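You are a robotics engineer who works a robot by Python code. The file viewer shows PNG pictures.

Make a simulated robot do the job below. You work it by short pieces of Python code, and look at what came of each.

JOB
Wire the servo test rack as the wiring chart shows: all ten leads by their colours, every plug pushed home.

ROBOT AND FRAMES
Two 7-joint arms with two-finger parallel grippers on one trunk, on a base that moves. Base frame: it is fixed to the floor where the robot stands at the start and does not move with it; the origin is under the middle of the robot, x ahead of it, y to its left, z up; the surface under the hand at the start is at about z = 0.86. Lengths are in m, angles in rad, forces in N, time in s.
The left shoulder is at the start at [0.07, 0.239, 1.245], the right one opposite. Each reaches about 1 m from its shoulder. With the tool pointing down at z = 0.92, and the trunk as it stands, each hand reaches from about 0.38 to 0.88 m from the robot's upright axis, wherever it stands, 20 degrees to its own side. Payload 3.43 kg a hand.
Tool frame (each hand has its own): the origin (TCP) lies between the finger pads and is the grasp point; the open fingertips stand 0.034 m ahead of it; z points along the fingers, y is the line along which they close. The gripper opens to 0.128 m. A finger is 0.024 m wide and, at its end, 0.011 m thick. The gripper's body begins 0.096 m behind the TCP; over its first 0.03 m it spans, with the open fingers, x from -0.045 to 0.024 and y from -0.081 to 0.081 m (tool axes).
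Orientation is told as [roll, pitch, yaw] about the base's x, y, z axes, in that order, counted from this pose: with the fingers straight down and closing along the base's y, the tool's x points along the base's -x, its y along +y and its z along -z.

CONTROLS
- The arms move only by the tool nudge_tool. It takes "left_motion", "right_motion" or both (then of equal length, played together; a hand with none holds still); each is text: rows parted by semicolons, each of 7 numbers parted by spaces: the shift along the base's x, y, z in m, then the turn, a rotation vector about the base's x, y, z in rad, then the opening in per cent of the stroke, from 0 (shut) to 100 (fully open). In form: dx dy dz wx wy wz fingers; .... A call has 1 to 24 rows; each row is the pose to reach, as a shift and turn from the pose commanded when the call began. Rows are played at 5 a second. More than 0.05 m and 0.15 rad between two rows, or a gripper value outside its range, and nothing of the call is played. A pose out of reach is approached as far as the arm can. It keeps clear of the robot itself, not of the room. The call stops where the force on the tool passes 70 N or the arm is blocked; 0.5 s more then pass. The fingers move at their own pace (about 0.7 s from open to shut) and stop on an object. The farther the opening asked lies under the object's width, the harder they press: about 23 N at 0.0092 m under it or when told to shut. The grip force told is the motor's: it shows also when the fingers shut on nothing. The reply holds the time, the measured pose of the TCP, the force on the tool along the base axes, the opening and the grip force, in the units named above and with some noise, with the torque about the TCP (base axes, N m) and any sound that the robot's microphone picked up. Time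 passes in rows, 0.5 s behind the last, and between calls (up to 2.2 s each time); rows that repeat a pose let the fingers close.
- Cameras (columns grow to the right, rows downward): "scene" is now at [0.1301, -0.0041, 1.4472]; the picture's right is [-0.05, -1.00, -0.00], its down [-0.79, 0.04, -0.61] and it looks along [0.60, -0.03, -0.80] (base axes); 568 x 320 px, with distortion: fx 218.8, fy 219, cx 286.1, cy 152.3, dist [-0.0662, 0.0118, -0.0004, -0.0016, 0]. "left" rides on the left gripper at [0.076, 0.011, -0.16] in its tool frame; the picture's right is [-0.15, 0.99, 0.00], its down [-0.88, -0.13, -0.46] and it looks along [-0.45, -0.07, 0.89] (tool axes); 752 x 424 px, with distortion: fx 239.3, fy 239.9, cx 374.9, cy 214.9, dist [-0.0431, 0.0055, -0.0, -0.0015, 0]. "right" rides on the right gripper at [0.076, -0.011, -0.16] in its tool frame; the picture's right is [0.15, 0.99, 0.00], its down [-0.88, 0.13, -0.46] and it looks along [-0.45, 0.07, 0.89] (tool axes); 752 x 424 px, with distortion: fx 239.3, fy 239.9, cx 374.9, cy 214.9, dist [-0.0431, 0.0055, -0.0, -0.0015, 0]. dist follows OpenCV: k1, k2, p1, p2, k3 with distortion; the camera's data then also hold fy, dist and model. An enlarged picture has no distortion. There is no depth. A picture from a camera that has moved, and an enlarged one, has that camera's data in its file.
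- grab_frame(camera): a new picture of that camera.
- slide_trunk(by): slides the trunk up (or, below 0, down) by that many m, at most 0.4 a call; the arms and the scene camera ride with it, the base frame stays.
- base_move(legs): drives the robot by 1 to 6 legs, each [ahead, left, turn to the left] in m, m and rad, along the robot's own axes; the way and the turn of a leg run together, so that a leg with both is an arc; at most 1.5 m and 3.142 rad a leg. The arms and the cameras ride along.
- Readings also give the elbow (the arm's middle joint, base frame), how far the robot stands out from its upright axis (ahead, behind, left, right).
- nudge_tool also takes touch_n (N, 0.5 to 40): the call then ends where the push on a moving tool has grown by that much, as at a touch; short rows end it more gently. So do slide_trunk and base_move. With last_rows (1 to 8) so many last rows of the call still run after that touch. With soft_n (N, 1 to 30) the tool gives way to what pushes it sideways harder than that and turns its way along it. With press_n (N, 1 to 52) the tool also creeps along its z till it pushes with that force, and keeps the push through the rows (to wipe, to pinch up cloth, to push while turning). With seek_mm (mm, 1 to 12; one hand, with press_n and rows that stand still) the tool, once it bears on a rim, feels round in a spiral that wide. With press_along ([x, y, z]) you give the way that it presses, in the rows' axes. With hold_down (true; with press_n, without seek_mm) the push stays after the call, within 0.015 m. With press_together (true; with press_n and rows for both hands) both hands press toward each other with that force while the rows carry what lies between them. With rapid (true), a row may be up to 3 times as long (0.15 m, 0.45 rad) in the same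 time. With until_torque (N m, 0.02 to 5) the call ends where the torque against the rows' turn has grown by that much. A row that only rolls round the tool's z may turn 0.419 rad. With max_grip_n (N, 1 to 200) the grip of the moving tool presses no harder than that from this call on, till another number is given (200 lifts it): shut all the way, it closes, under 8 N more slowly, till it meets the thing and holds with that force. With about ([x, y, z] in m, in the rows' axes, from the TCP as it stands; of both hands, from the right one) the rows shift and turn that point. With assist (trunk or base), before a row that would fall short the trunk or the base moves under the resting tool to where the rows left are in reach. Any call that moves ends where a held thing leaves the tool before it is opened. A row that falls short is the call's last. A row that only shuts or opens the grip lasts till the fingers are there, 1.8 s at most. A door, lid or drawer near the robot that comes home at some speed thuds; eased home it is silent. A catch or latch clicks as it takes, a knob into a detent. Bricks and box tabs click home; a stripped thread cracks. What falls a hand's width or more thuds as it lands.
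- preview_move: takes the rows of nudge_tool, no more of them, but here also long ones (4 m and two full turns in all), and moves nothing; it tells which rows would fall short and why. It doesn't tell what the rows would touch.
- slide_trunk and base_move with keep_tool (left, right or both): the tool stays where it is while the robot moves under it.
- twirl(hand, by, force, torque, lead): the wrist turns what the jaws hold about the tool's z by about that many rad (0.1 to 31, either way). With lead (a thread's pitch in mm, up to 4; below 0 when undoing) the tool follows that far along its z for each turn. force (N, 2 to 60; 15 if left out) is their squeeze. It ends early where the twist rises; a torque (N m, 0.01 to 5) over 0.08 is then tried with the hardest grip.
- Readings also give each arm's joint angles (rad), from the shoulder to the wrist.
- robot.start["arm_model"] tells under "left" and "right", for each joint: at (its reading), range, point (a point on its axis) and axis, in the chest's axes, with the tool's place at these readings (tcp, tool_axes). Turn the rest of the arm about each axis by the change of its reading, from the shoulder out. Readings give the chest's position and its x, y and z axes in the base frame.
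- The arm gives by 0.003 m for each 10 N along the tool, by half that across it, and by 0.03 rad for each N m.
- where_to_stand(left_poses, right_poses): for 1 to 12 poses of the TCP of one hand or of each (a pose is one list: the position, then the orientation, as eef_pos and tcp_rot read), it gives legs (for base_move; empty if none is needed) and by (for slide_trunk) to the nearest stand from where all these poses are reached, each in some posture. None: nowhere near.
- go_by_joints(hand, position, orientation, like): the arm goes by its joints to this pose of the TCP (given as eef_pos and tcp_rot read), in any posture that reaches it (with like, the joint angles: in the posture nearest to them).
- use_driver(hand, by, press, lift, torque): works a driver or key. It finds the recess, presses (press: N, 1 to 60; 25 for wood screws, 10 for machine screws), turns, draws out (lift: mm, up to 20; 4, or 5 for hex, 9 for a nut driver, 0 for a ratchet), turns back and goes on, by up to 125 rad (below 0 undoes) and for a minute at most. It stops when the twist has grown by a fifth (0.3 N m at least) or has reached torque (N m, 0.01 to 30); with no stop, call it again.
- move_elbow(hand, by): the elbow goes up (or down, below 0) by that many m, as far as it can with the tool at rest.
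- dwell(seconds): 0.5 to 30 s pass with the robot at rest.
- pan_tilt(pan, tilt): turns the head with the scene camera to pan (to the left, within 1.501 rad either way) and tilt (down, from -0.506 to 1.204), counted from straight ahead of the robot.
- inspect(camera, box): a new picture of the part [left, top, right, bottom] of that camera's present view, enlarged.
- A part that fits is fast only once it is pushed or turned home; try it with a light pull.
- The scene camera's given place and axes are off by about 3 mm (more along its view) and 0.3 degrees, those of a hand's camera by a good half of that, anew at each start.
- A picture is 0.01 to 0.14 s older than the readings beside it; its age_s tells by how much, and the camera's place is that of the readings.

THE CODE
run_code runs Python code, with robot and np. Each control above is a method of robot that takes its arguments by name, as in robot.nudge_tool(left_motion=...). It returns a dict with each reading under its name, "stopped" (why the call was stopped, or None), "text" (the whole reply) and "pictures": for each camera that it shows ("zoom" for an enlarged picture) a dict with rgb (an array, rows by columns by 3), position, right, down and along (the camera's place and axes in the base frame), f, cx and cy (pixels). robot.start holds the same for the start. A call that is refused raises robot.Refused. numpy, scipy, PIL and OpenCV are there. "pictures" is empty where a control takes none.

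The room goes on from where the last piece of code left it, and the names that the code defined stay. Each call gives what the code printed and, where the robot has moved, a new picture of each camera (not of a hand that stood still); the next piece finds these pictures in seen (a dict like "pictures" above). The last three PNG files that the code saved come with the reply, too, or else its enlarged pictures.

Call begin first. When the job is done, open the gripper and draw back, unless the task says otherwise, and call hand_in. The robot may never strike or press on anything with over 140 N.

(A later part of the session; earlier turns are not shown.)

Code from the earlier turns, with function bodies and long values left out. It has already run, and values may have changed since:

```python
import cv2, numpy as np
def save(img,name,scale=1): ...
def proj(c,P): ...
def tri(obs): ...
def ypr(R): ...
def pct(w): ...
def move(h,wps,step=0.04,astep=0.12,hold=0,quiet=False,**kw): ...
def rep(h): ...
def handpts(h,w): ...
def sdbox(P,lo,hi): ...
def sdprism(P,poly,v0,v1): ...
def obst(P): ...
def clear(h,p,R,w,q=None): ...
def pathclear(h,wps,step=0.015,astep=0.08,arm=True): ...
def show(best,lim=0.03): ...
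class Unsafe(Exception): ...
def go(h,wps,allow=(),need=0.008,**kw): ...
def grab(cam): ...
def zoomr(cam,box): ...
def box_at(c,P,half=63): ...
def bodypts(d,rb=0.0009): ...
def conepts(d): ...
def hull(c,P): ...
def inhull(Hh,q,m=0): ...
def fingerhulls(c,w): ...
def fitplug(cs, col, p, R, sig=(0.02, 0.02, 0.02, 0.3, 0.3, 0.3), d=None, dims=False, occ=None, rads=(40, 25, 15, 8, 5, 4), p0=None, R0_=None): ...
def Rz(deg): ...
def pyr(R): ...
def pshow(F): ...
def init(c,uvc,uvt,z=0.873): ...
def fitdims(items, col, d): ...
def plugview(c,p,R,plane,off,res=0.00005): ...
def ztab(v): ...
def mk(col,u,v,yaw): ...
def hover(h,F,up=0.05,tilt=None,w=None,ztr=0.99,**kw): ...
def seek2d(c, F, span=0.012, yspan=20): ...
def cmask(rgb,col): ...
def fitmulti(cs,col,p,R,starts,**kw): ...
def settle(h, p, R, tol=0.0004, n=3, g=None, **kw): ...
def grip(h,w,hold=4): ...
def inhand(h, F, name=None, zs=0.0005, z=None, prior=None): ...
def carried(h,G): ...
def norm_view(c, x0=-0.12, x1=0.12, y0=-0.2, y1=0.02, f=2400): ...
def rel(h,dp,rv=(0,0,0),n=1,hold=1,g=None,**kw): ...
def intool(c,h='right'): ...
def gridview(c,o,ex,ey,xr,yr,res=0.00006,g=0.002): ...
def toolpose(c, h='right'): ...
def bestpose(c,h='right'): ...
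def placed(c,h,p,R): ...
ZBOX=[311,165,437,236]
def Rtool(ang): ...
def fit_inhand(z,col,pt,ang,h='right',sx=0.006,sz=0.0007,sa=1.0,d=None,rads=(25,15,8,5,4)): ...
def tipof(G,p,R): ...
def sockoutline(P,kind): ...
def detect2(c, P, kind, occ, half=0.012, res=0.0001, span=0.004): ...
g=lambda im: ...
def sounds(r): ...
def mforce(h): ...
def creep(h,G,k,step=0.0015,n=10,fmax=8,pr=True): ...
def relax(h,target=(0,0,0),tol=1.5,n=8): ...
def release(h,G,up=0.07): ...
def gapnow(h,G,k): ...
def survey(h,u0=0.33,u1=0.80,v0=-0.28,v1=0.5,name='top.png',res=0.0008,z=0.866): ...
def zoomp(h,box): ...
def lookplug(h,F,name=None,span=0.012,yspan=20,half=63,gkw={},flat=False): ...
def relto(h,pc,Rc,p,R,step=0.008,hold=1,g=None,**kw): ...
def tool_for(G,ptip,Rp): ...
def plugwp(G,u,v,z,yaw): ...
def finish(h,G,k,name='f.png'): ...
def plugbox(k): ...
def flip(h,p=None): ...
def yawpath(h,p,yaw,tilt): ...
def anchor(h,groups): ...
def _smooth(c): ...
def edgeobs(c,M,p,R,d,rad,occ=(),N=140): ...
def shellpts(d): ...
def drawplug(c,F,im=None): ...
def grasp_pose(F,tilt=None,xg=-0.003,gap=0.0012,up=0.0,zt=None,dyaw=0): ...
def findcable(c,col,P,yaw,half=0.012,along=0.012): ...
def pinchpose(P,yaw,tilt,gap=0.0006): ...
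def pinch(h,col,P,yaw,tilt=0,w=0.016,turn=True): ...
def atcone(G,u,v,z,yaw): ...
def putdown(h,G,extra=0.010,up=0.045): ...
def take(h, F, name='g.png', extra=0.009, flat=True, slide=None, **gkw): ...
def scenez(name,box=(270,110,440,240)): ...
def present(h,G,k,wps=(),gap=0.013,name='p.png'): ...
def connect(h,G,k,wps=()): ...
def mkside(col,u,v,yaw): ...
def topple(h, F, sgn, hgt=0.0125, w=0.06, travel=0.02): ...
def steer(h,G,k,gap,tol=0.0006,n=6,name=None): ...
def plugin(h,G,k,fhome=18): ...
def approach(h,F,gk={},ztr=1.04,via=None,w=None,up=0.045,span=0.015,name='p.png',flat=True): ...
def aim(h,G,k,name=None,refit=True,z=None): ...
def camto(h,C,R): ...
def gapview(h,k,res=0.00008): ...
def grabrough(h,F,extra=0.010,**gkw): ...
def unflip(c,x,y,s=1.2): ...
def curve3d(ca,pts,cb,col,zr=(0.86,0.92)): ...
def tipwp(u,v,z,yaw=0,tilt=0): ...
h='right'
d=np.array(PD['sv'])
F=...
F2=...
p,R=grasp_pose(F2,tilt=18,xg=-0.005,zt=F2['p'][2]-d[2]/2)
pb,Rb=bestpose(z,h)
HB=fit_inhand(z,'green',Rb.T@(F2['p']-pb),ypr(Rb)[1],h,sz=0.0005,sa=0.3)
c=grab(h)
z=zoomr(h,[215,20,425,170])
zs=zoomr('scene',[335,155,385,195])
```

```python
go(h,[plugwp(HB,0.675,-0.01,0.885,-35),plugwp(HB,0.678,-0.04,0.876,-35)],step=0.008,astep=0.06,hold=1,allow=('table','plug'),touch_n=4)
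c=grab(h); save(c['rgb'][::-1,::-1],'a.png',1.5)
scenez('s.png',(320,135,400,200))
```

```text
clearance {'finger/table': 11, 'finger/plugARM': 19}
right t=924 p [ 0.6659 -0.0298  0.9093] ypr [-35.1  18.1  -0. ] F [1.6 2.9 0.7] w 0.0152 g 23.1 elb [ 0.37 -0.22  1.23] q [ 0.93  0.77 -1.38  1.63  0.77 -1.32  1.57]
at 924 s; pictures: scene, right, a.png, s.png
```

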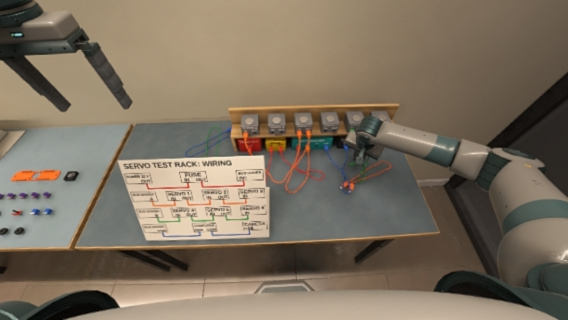

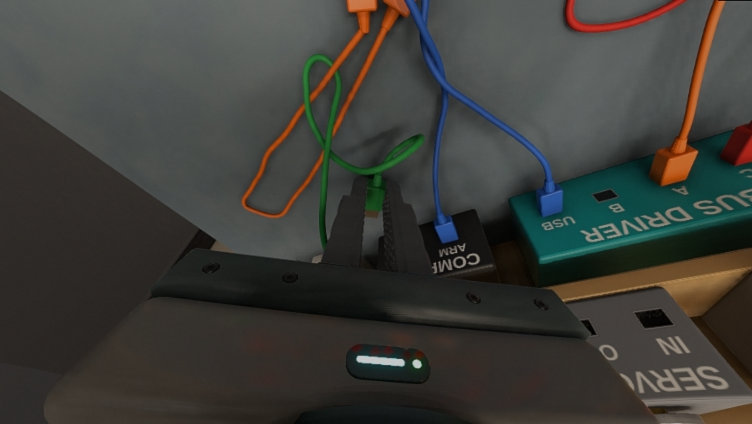

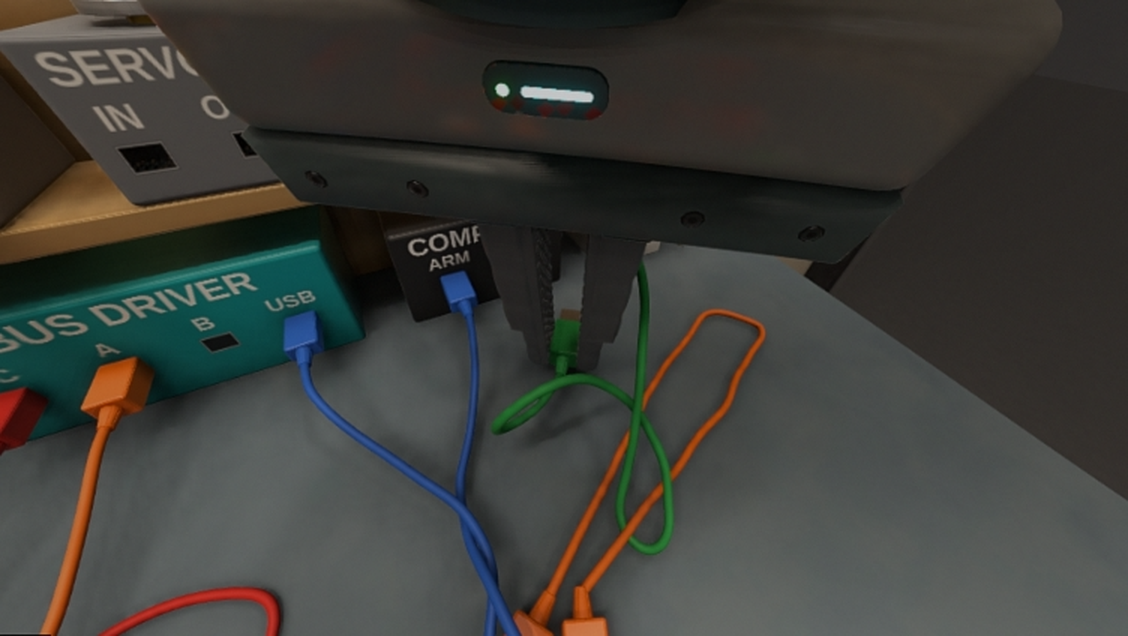

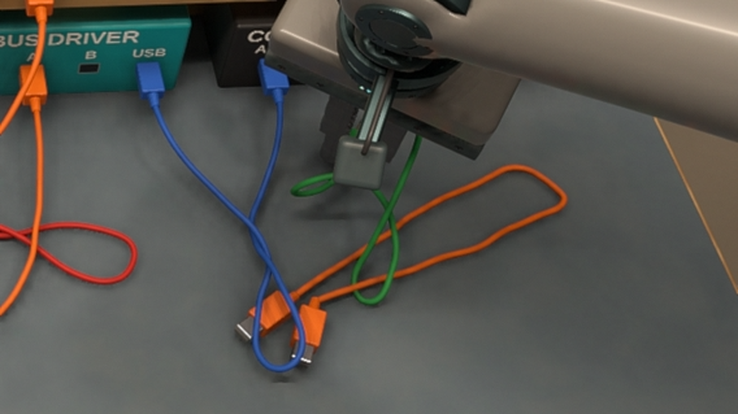

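```python
FBt=putdown(h,HB,up=0.03)
go(h,[tipwp(0.63,0.02,0.95,-20,10),tipwp(0.64,0.03,1.0,0,0)],step=0.015,hold=1,allow=('table','plug'))
move(h,[(None,None,100)],hold=4)
c=grab(h); save(c['rgb'][::-1,::-1],'a.png',1.5)
scenez('s.png',(320,135,400,200))
```

```text
clearance {}
right t=931 p [0.6407 0.0302 1.0361] ypr [-0.1 -0.2  0.3] F [-0.2 -0.1 -1. ] w 0.0262 g 0.1 elb [ 0.41 -0.22  1.3 ] q [ 1.17  0.78 -1.36  1.72  1.28 -1.52  0.93]
right t=933 p [0.6398 0.0283 1.0364] ypr [-0.1 -0.3  0.3] F [-0.3  0.3 -0.8] w 0.128 g 0.0 elb [ 0.41 -0.22  1.3 ] q [ 1.16  0.78 -1.36  1.71  1.28 -1.52  0.92]
at 933 s; pictures: scene, right, a.png, s.png
```

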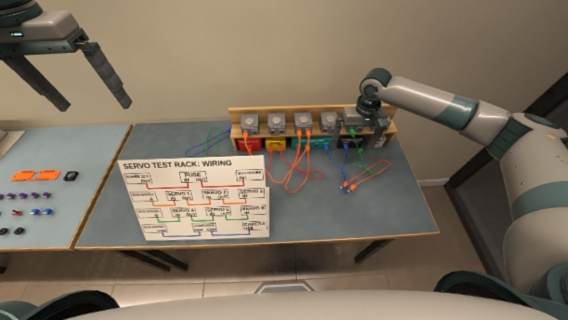

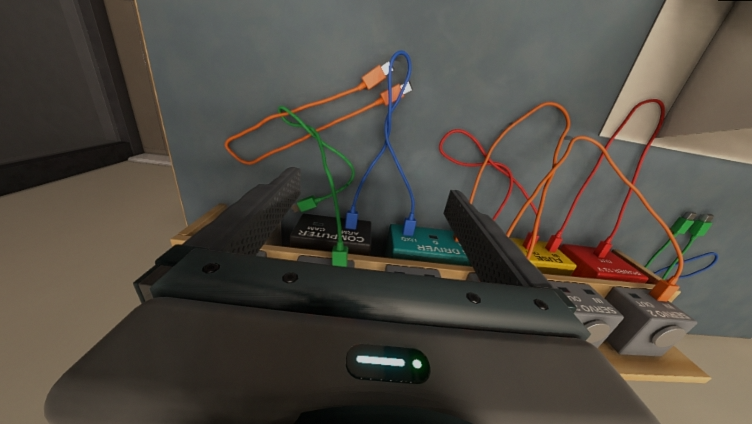

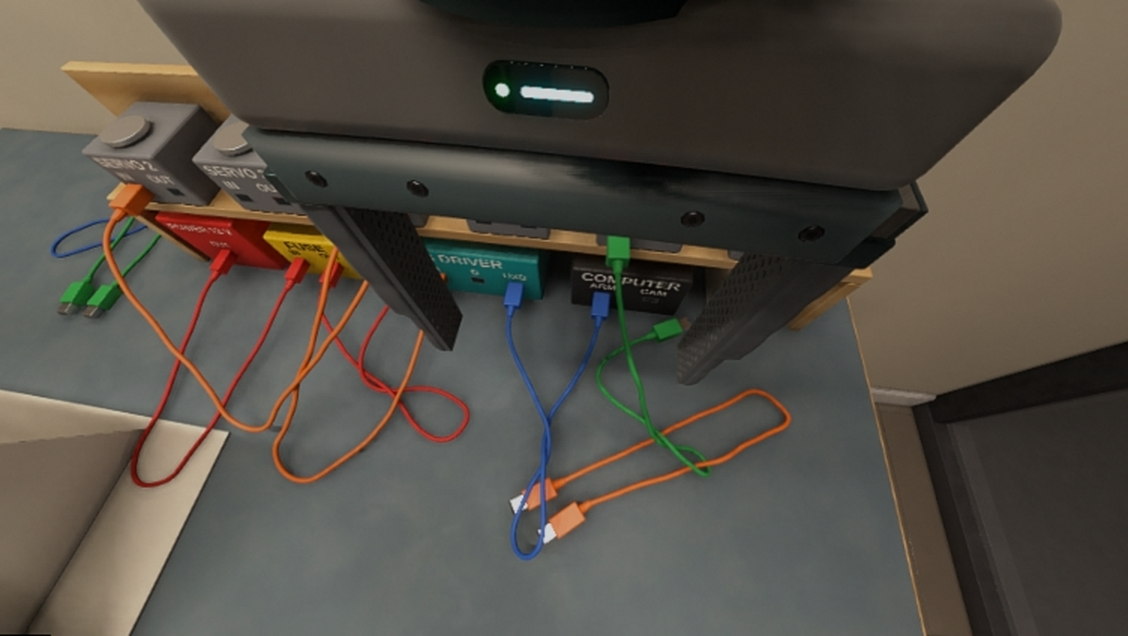

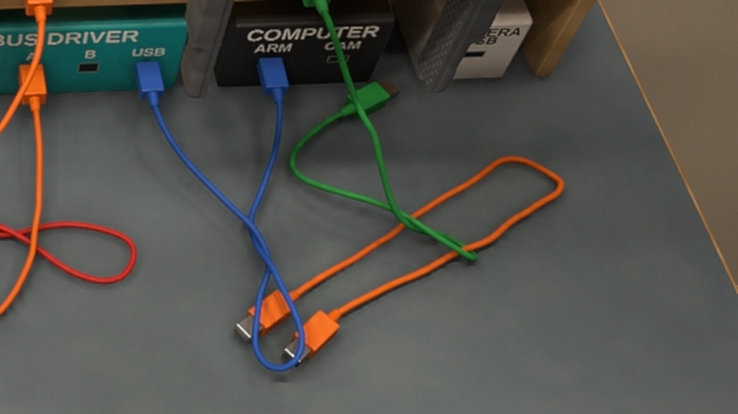

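```python
P0=np.array([0.60,-0.06,0.88])
z1=zoomp(h,box_at(c,P0,75)); save(z1['rgb'][::-1,::-1],'a.png',1.4)
go(h,[tipwp(0.53,0.02,0.93,-45,0)],step=0.02,hold=1,allow=('table','plug'))
c=grab(h); z2=zoomp(h,box_at(c,P0,90)); save(z2['rgb'][::-1,::-1],'b.png',1.4)
```

```text
clearance {}
right t=935 p [0.5336 0.0198 0.9617] ypr [-45.1   0.3   0. ] F [-0.  -0.8  0.5] w 0.128 g 0.0 elb [ 0.35 -0.26  1.25] q [ 0.92  0.89 -1.34  1.98  1.09 -1.47  1.86]
at 935 s; pictures: scene, right, a.png, b.png
```

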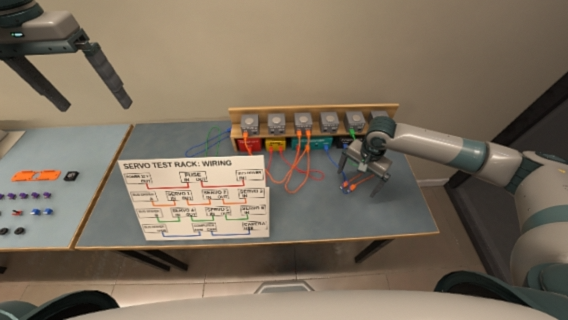

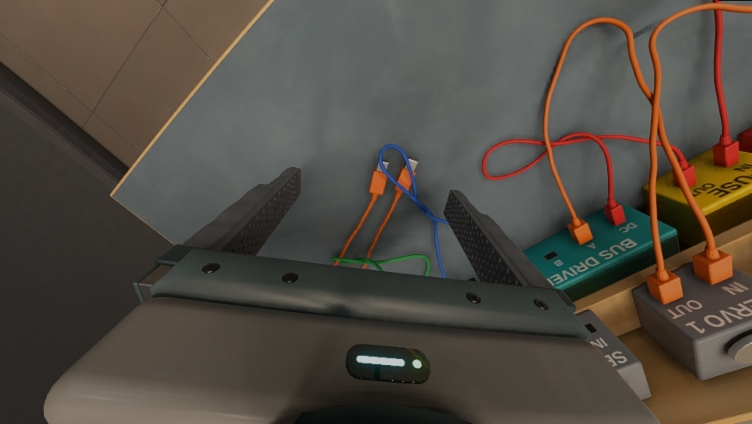

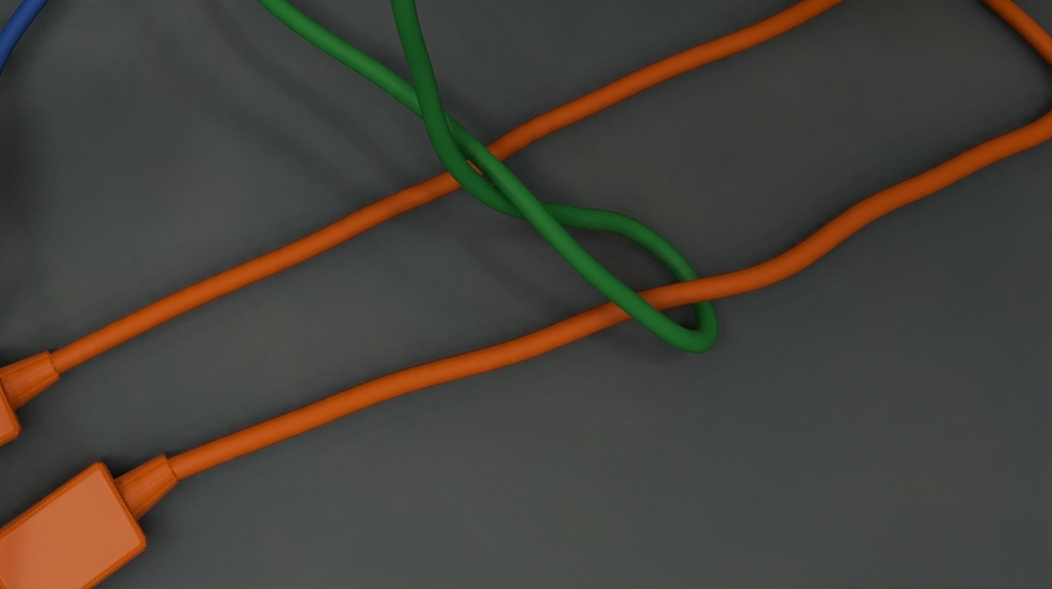

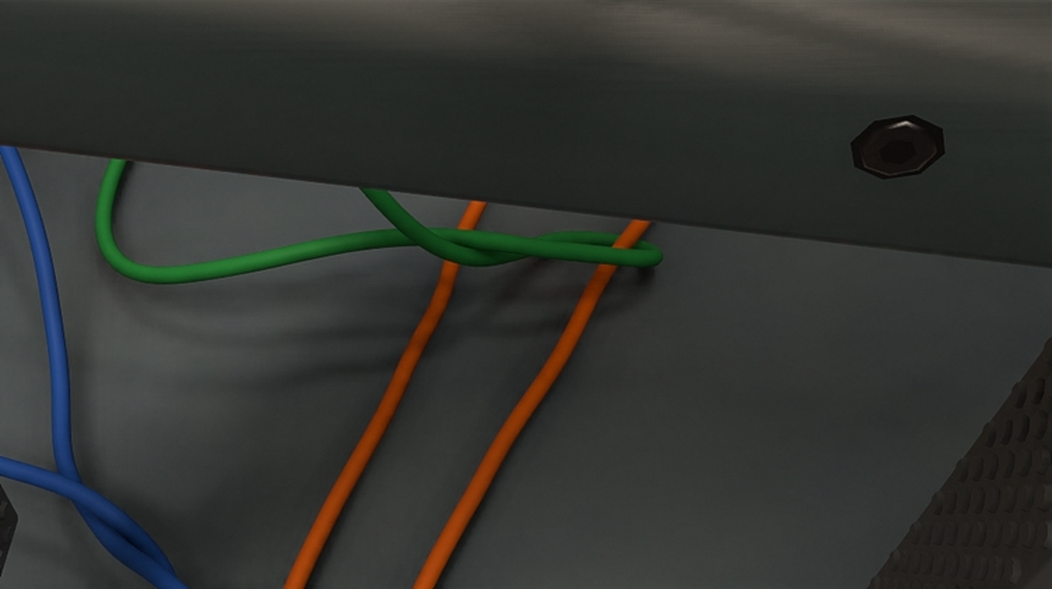

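```python
def unf(c,x,y,s=1.4): 
    H_,W_=c['rgb'].shape[:2]; return np.array([W_-1-x/s,H_-1-y/s])
def match(c1,pts1,c2,poly2,s1=1.4,s2=1.4):
    poly2=np.array(poly2,float); t=np.linspace(0,len(poly2)-1,200); Q=np.stack([np.interp(t,np.arange(len(poly2)),poly2[:,k]) for k in (0,1)],1); out=[]
    for a in pts1:
        best=min((tri([(c1,unf(c1,*a,s1)),(c2,unf(c2,*q,s2))]) for q in Q),key=lambda r:sum(r[1])); out.append(best[0]); print(a,best[0].round(4),np.round(best[1],1))
    return np.array(out)
A=match(z1,[(300,22),(420,108),(480,155),(540,215),(600,277),(660,325),(695,345)],z2,[(160,277),(300,250),(400,237),(470,238),(540,247),(600,255),(655,260)])
print('under');B_=match(z1,[(408,50),(440,145),(490,195),(600,220),(660,245)],z2,[(370,192),(420,238),(480,261),(520,252),(570,239),(640,240)])
print('orange near');C_=match(z1,[(400,385),(600,318),(700,290)],z2,[(425,585),(510,430),(570,340),(610,265),(640,225)])
```

```text
(300, 22) [ 0.6415 -0.0184  0.881 ] [0.7 0.6]
(420, 108) [ 0.6279 -0.0421  0.8837] [0.4 0.4]
(480, 155) [ 0.6213 -0.0537  0.8826] [0.3 0.3]
(540, 215) [ 0.6124 -0.0655  0.881 ] [0.4 0.3]
(600, 277) [ 0.6036 -0.0772  0.8782] [0.2 0.2]
(660, 325) [ 0.5975 -0.09    0.8723] [0.4 0.3]
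(695, 345) [ 0.5955 -0.098   0.8672] [0.1 0.1]
under
(408, 50) [ 0.634  -0.0403  0.8946] [14.8 12.2]
(440, 145) [ 0.6195 -0.0434  0.8964] [0.1 0.1]
(490, 195) [ 0.6145 -0.0559  0.8818] [0.3 0.2]
(600, 220) [ 0.6156 -0.0813  0.8644] [0. 0.]
(660, 245) [ 0.6134 -0.0945  0.8592] [0.2 0.2]
orange near
(400, 385) [ 0.5808 -0.0439  0.8661] [0. 0.]
(600, 318) [ 0.598  -0.0818  0.8626] [0. 0.]
(700, 290) [ 0.6057 -0.1004  0.8638] [0.1 0.1]
at 935 s; pictures: none, as the robot has not moved
```

```python
go(h,[tipwp(0.56,-0.03,0.95,0,8)+(pct(0.018),),tipwp(0.598,-0.084,0.915,58,17)],step=0.02,hold=1,allow=('table','plug'))
z3=zoomp(h,[290,100,460,230]); 
im=z3['rgb'].copy()
for P in A: cv2.circle(im,tuple(np.round(proj(z3,P)).astype(int)),3,(255,255,0),1)
for P in C_: cv2.circle(im,tuple(np.round(proj(z3,P)).astype(int)),3,(0,255,255),1)
save(im[::-1,::-1],'a.png',1.4)
```

```text
clearance {}
right t=939 p [ 0.5906 -0.0931  0.9492] ypr [58.  17.2 -0.2] F [-0.   0.1  0.6] w 0.0179 g 0.0 elb [ 0.29 -0.32  1.31] q [ 1.01  1.13 -1.49  1.74  1.37 -0.91 -0.4 ]
at 939 s; pictures: scene, right, a.png
```

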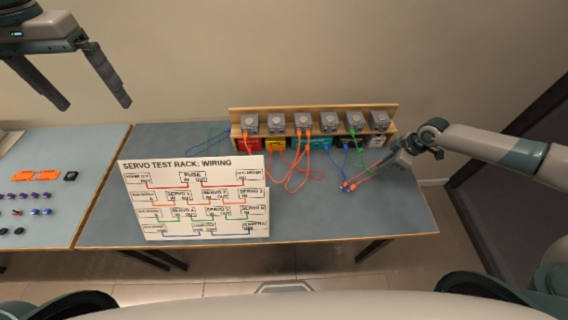

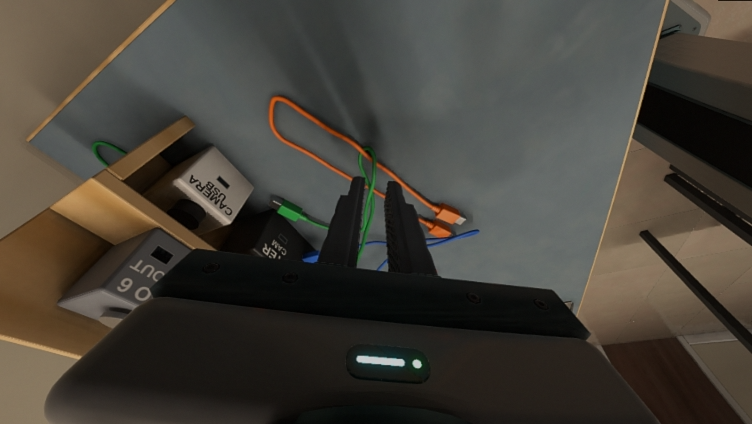

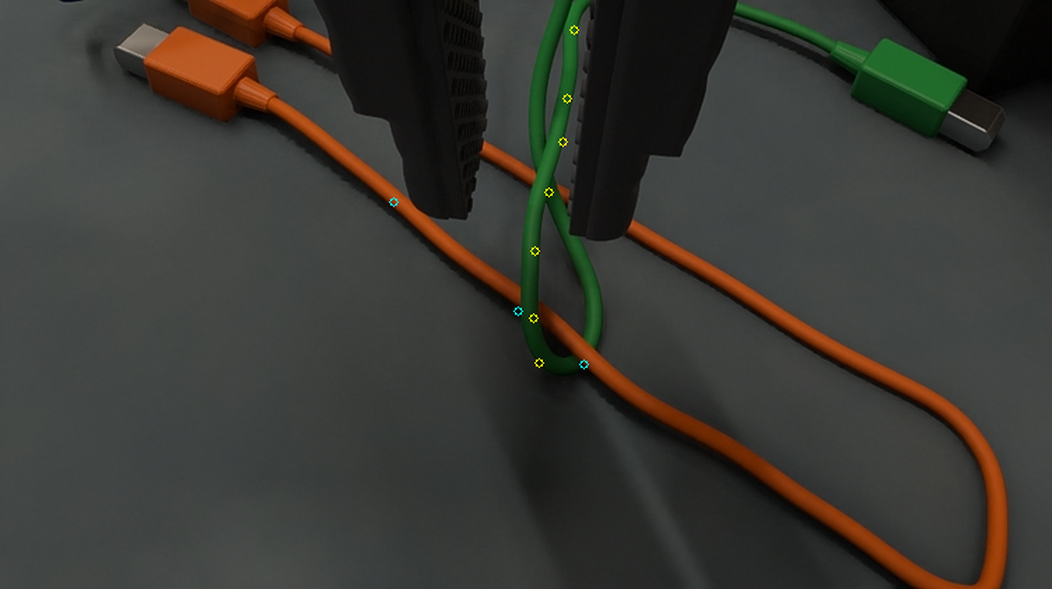

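```python
p,R=tipwp(0.6005,-0.0805,0.8745,58,17)
relto(h,*z3['tcp'],p,R,step=0.006,hold=2,touch_n=4)
z=zoomp(h,[311,135,437,206]); save(z['rgb'][::-1,::-1],'a.png',1.2); print(z['tcp'][0]-p)
move(h,[(None,None,0)],hold=4)
rel(h,[0,0,0.015],n=4,hold=1,touch_n=3); rep(h)
z=zoomp(h,[290,110,460,240]); save(z['rgb'][::-1,::-1],'b.png',1.2)
scenez('s.png',(335,145,405,195))
```

```text
[0.00023277 0.00114105 0.00007165]
right t=943 p [ 0.5955 -0.0885  0.9074] ypr [57.9 16.5  0.2] F [-0.4 -0.4 -0.1] w 0.0032 g 23.0 elb [ 0.3  -0.3   1.29] q [ 0.98  1.06 -1.53  1.64  1.36 -0.86 -0.42]
right t=944 p [ 0.5971 -0.0874  0.9223] ypr [57.9 16.5  0.2] F [0.4 0.5 0. ] w 0.0032 g 22.8 elb [ 0.3  -0.31  1.3 ] q [ 1.    1.08 -1.52  1.67  1.36 -0.88 -0.41]
at 944 s; pictures: scene, right, a.png, b.png, s.png
```

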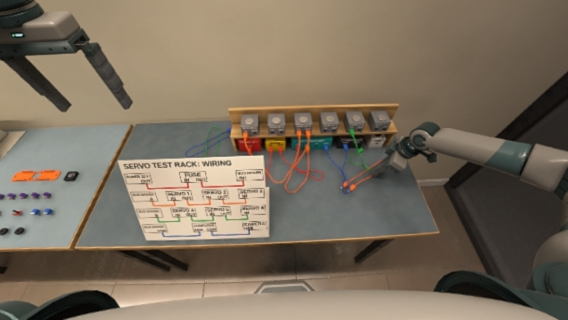

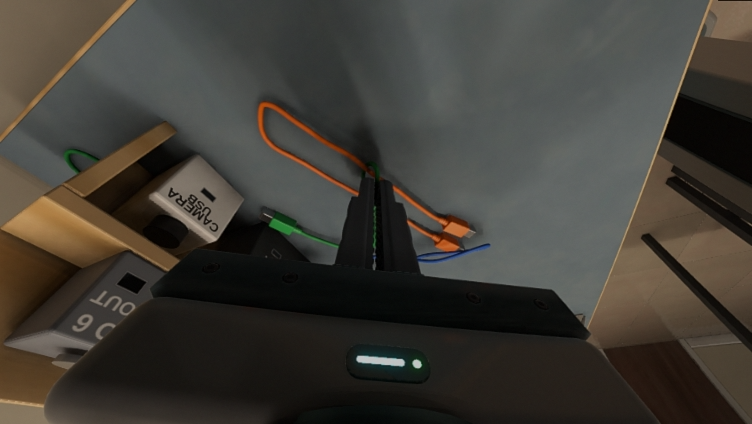

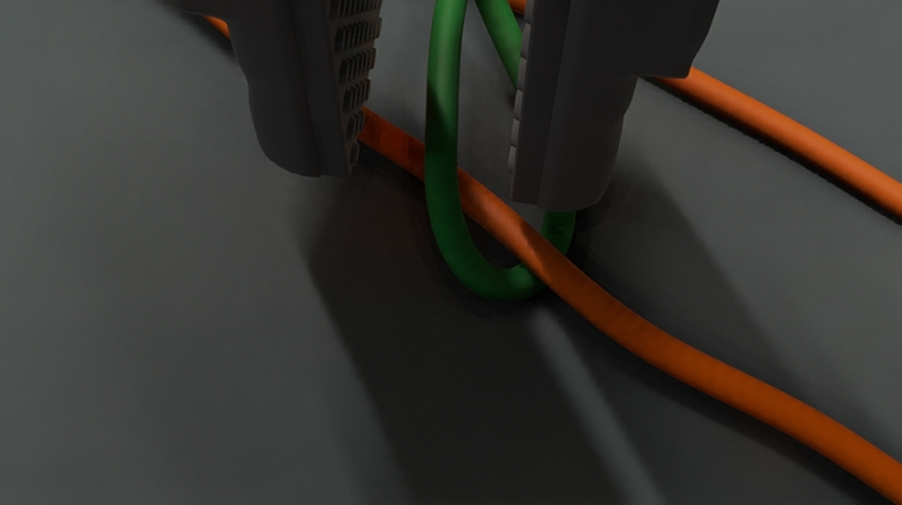

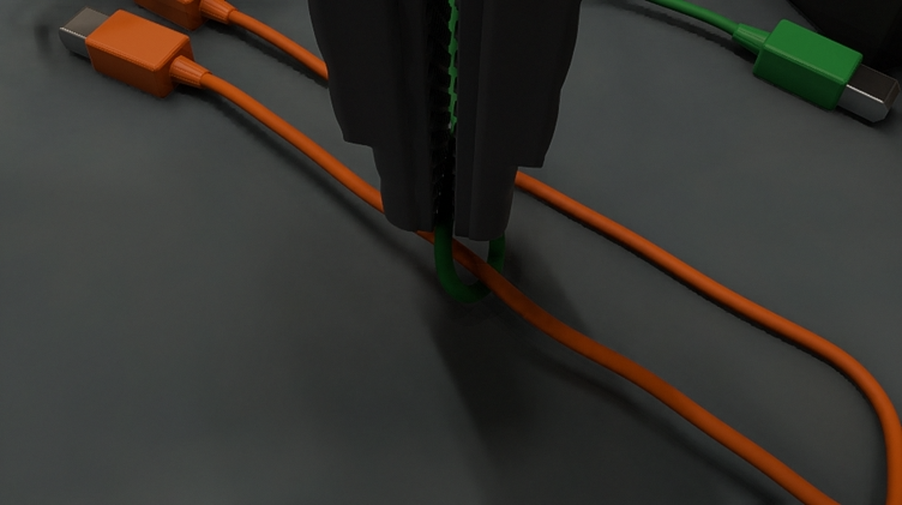

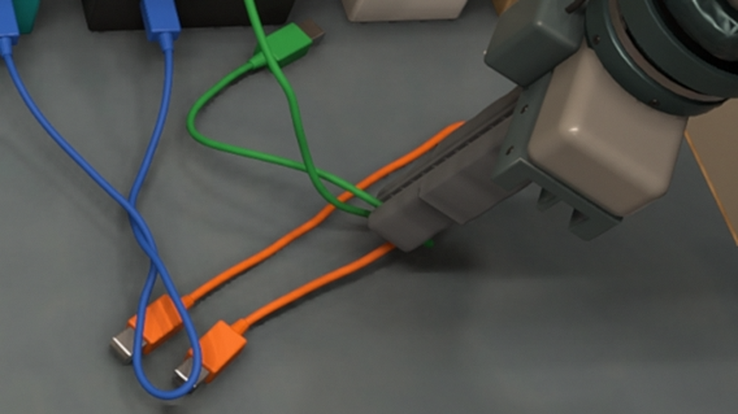

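```python
go(h,[tipwp(0.595,-0.09,0.915,30,10),tipwp(0.59,-0.10,0.94,-10,5),tipwp(0.585,-0.10,0.96,-50,0)],step=0.008,astep=0.08,hold=1,allow=('table','plug'),touch_n=3)
c=grab(h); save(c['rgb'][::-1,::-1],'a.png',1.5)
scenez('s.png',(325,135,415,205))
```

```text
clearance {}
right t=950 p [ 0.5821 -0.0985  0.9946] ypr [-49.4   0.3  -0.3] F [-0.1  0.2 -0.1] w 0.0032 g 23.1 elb [ 0.32 -0.3   1.31] q [ 1.03  1.04 -1.35  1.79  1.25 -1.39  1.62]
at 951 s; pictures: scene, right, a.png, s.png
```

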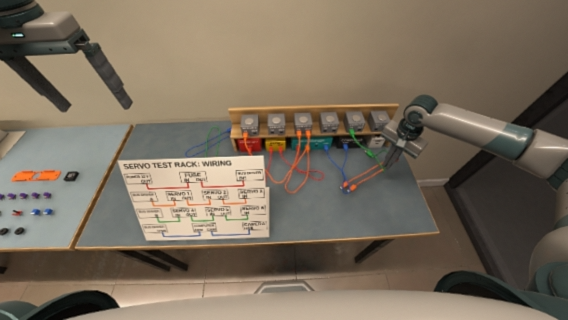

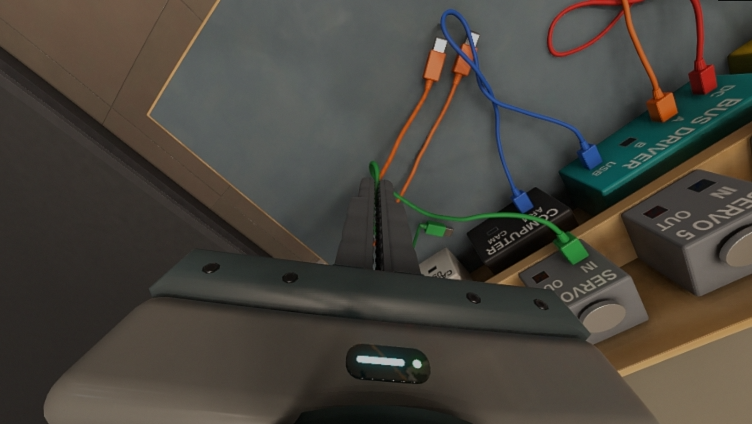

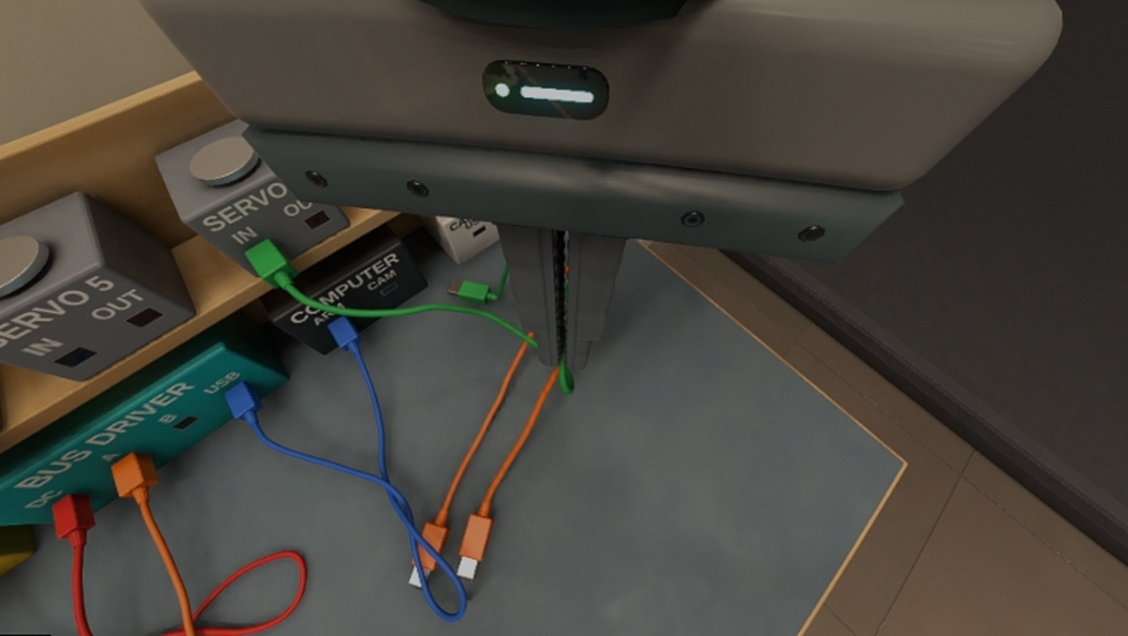

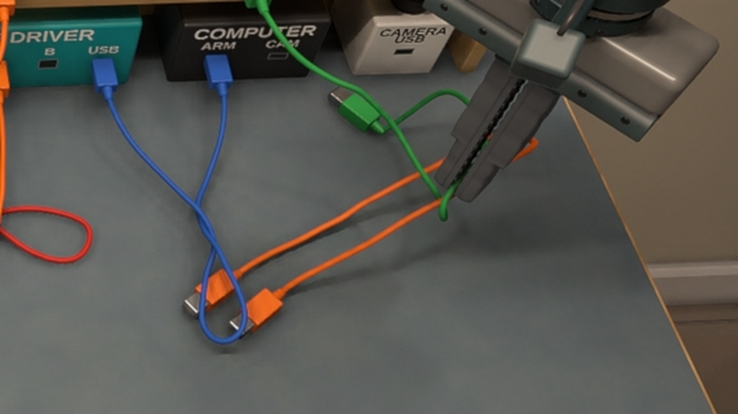

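```python
go(h,[tipwp(0.555,-0.07,0.955,-75,0),tipwp(0.545,-0.04,0.935,-95,0)],step=0.008,astep=0.08,hold=1,allow=('table','plug'),touch_n=3)
c=grab(h); save(c['rgb'][::-1,::-1],'a.png',1.5)
scenez('s.png',(325,135,415,205))
```

```text
clearance {}
right t=954 p [ 0.5464 -0.0401  0.9682] ypr [-95.2   0.1   0.3] F [ 0.4 -0.1 -0.7] w 0.0032 g 22.8 elb [ 0.32 -0.29  1.27] q [ 0.93  0.99 -1.32  1.92  1.14 -1.42  2.59]
at 954 s; pictures: scene, right, a.png, s.png
```

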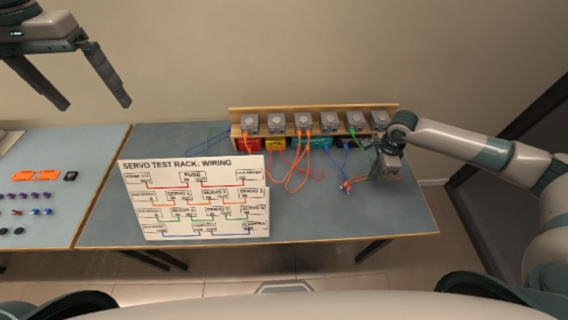

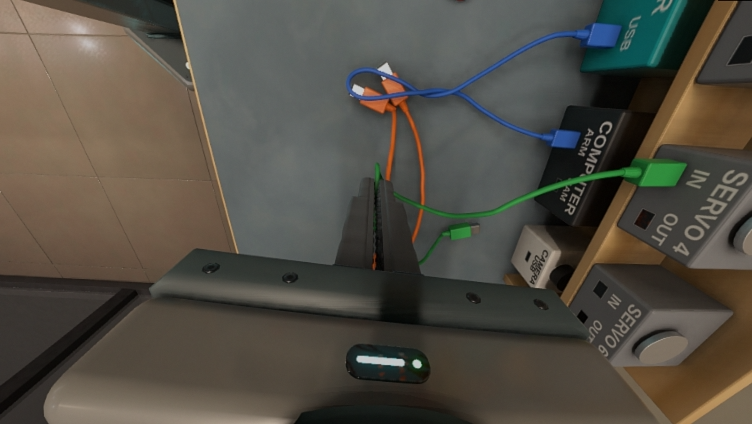

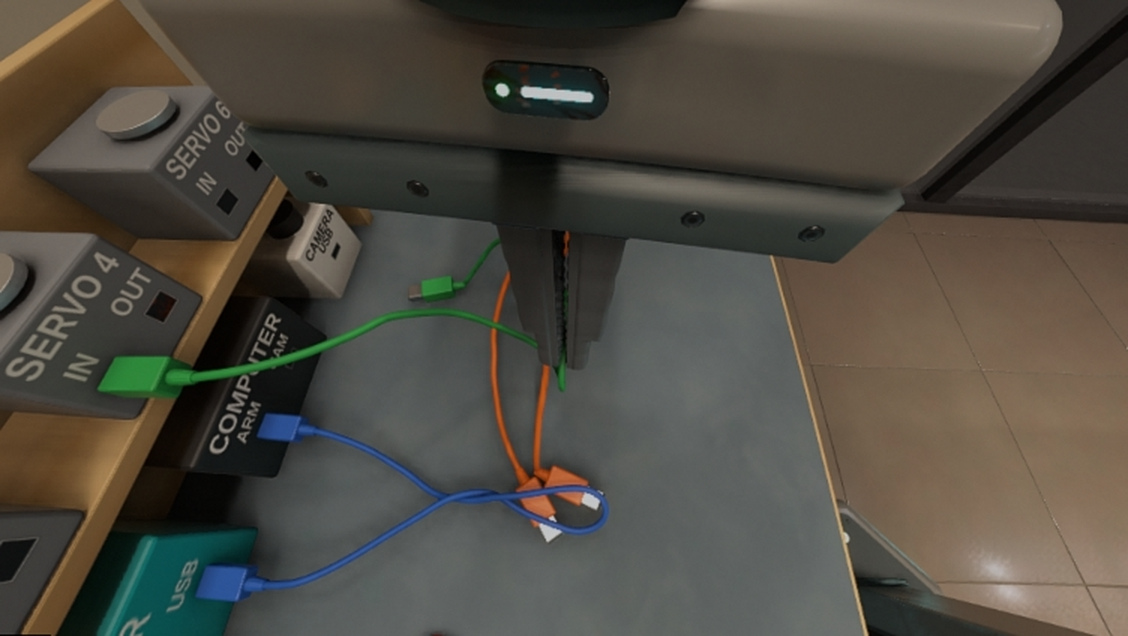

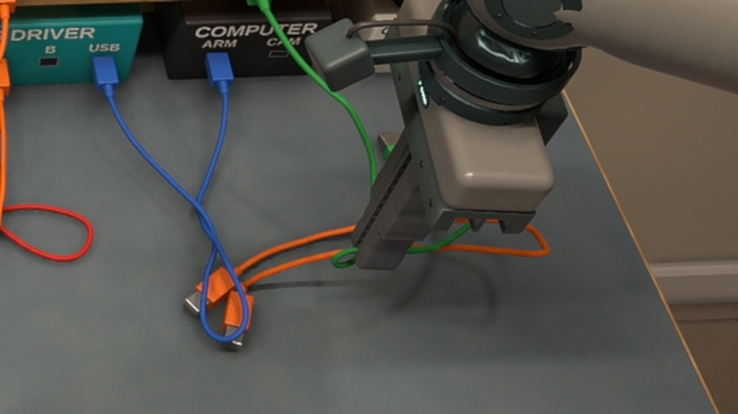

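```python
go(h,[tipwp(0.555,-0.045,0.89,-95,0)],step=0.008,astep=0.08,hold=1,allow=('table','plug'),touch_n=3)
move(h,[(None,None,pct(0.02))],hold=4,quiet=True)
rel(h,[0,0,0.07],n=5,hold=0)
go(h,[tipwp(0.60,-0.05,0.99,-45,0)+(100,),tipwp(0.64,-0.05,1.0,0,0)],hold=1)
c=grab(h); save(c['rgb'][::-1,::-1],'a.png',1.5)
_=survey('right',0.46,0.76,-0.27,0.15,name='top.png',res=0.0004)
```

```text
clearance {}
right t=957 p [ 0.557  -0.0467  0.9257] ypr [-95.2  -0.3   0.2] F [ 0.1  0.9 -0.6] w 0.0032 g 23.4 elb [ 0.32 -0.28  1.25] q [ 0.88  0.96 -1.32  1.82  1.11 -1.34  2.53]
clearance {}
right t=964 p [ 0.6408 -0.0472  1.0318] ypr [-0.1  0.2 -0.2] F [-0.8 -0.5  0.2] w 0.1276 g 0.0 elb [ 0.38 -0.26  1.31] q [ 1.18  0.9  -1.4   1.68  1.31 -1.46  0.79]
at 964 s; pictures: scene, right, a.png, top.png
```

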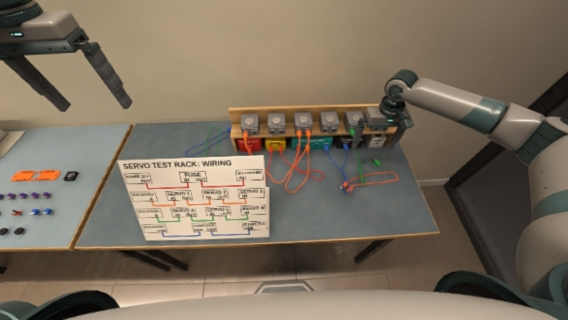

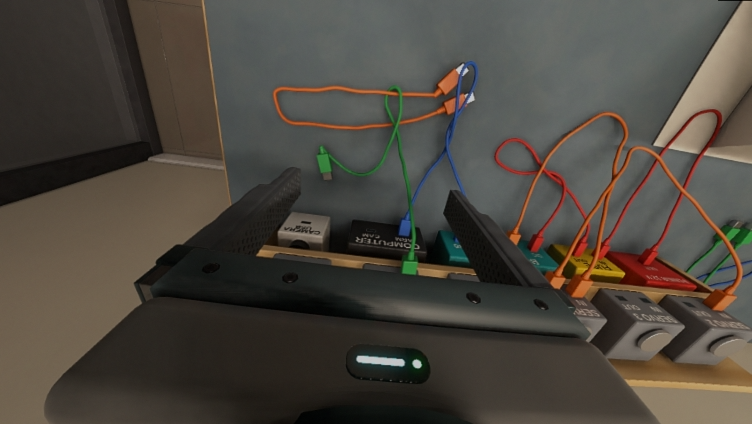

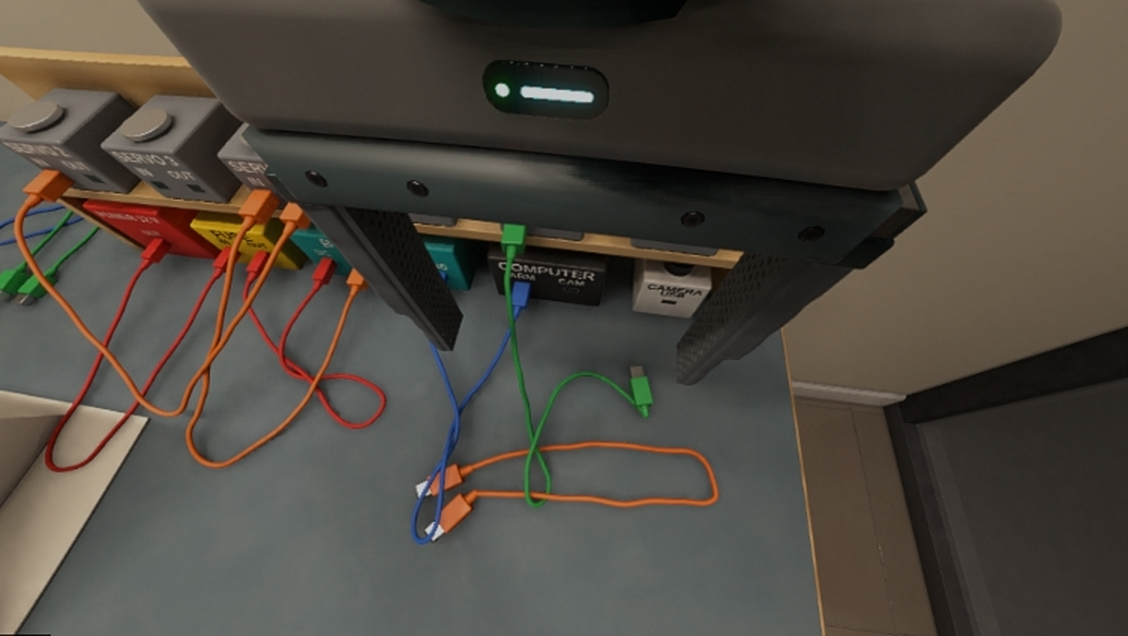

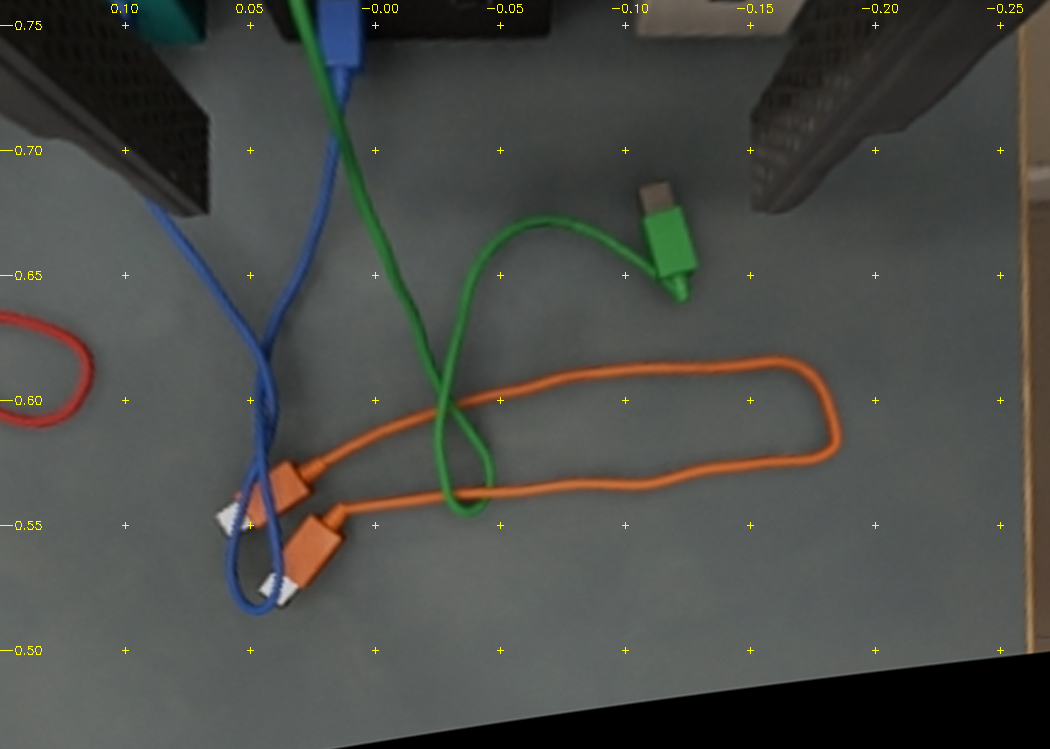

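```python
gk=dict(tilt=18,xg=-0.002)
F=approach('right',mk('green',0.661,-0.117,13),gk=gk,via=[0.65,-0.11,1.0])
```

```text
clearance {}
right t=965 p [ 0.6471 -0.1192  0.9456] ypr [13.1 17.9 -0.2] F [ 0.8 -0.4  1. ] w 0.0275 g 0.1 elb [ 0.3  -0.3   1.29] q [ 0.98  1.06 -1.43  1.68  1.07 -0.96  0.51]
green p [ 0.6598 -0.1162  0.8681] yaw/up/roll [16.3 -0.  -0. ] n 116 inl 110 rms 0.50
at 965 s; pictures: scene, right, p.png
```

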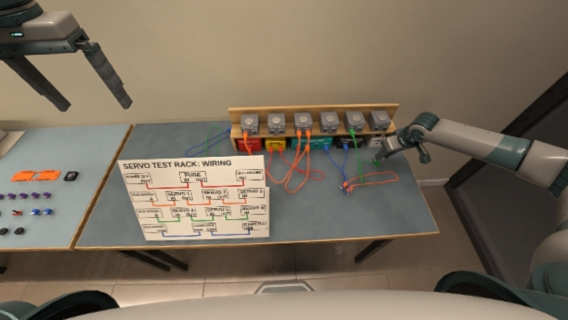

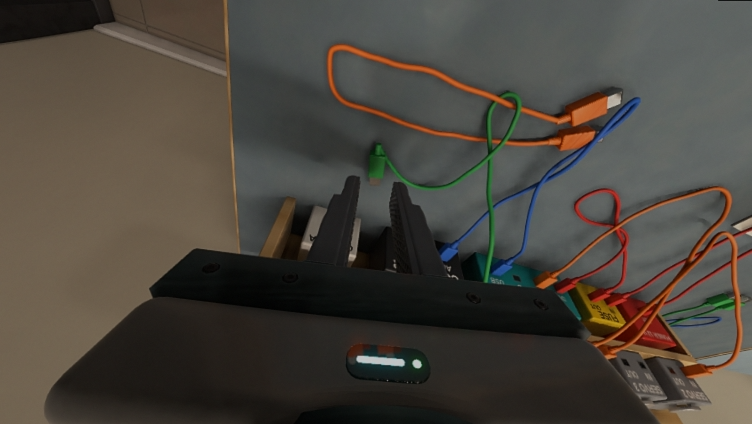

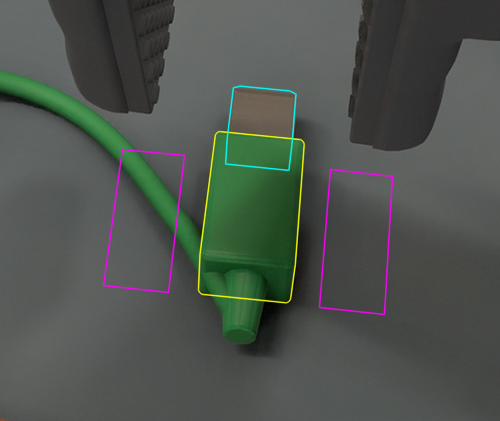

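```python
HB=grabrough(h,F,extra=0.008,tilt=8,gap=0.0048,xg=0.0)
z=zoomr(h,ZBOX); save(z['rgb'][::-1,::-1][:,176:576],'g.png')
go(h,[plugwp(HB,0.65,-0.12,0.91,16),plugwp(HB,0.61,-0.12,0.96,50),plugwp(HB,0.53,-0.09,0.97,110),plugwp(HB,0.46,-0.03,0.93,140)],step=0.012,astep=0.1,hold=1,allow=('table','plug'),touch_n=3)
c=grab(h); save(c['rgb'][::-1,::-1],'a.png',1.5)
scenez('s.png',(320,140,420,220))
```

```text
right t=969 p [ 0.6557 -0.1205  0.904 ] ypr [16.   7.8  0.4] F [-0.4 -0.7 -0.1] w 0.0151 g 22.8 elb [ 0.34 -0.27  1.27] q [ 1.    0.93 -1.45  1.45  1.23 -1.06  0.3 ]
clearance {}
right t=982 p [ 0.4641 -0.0336  0.966 ] ypr [140.1   8.3  -0.1] F [-0.5  0.4  0.2] w 0.0151 g 23.2 elb [ 0.3  -0.31  1.32] q [ 1.08  1.1  -1.61  2.06  1.28 -1.24 -1.46]
at 982 s; pictures: scene, right, g.png, a.png, s.png
```

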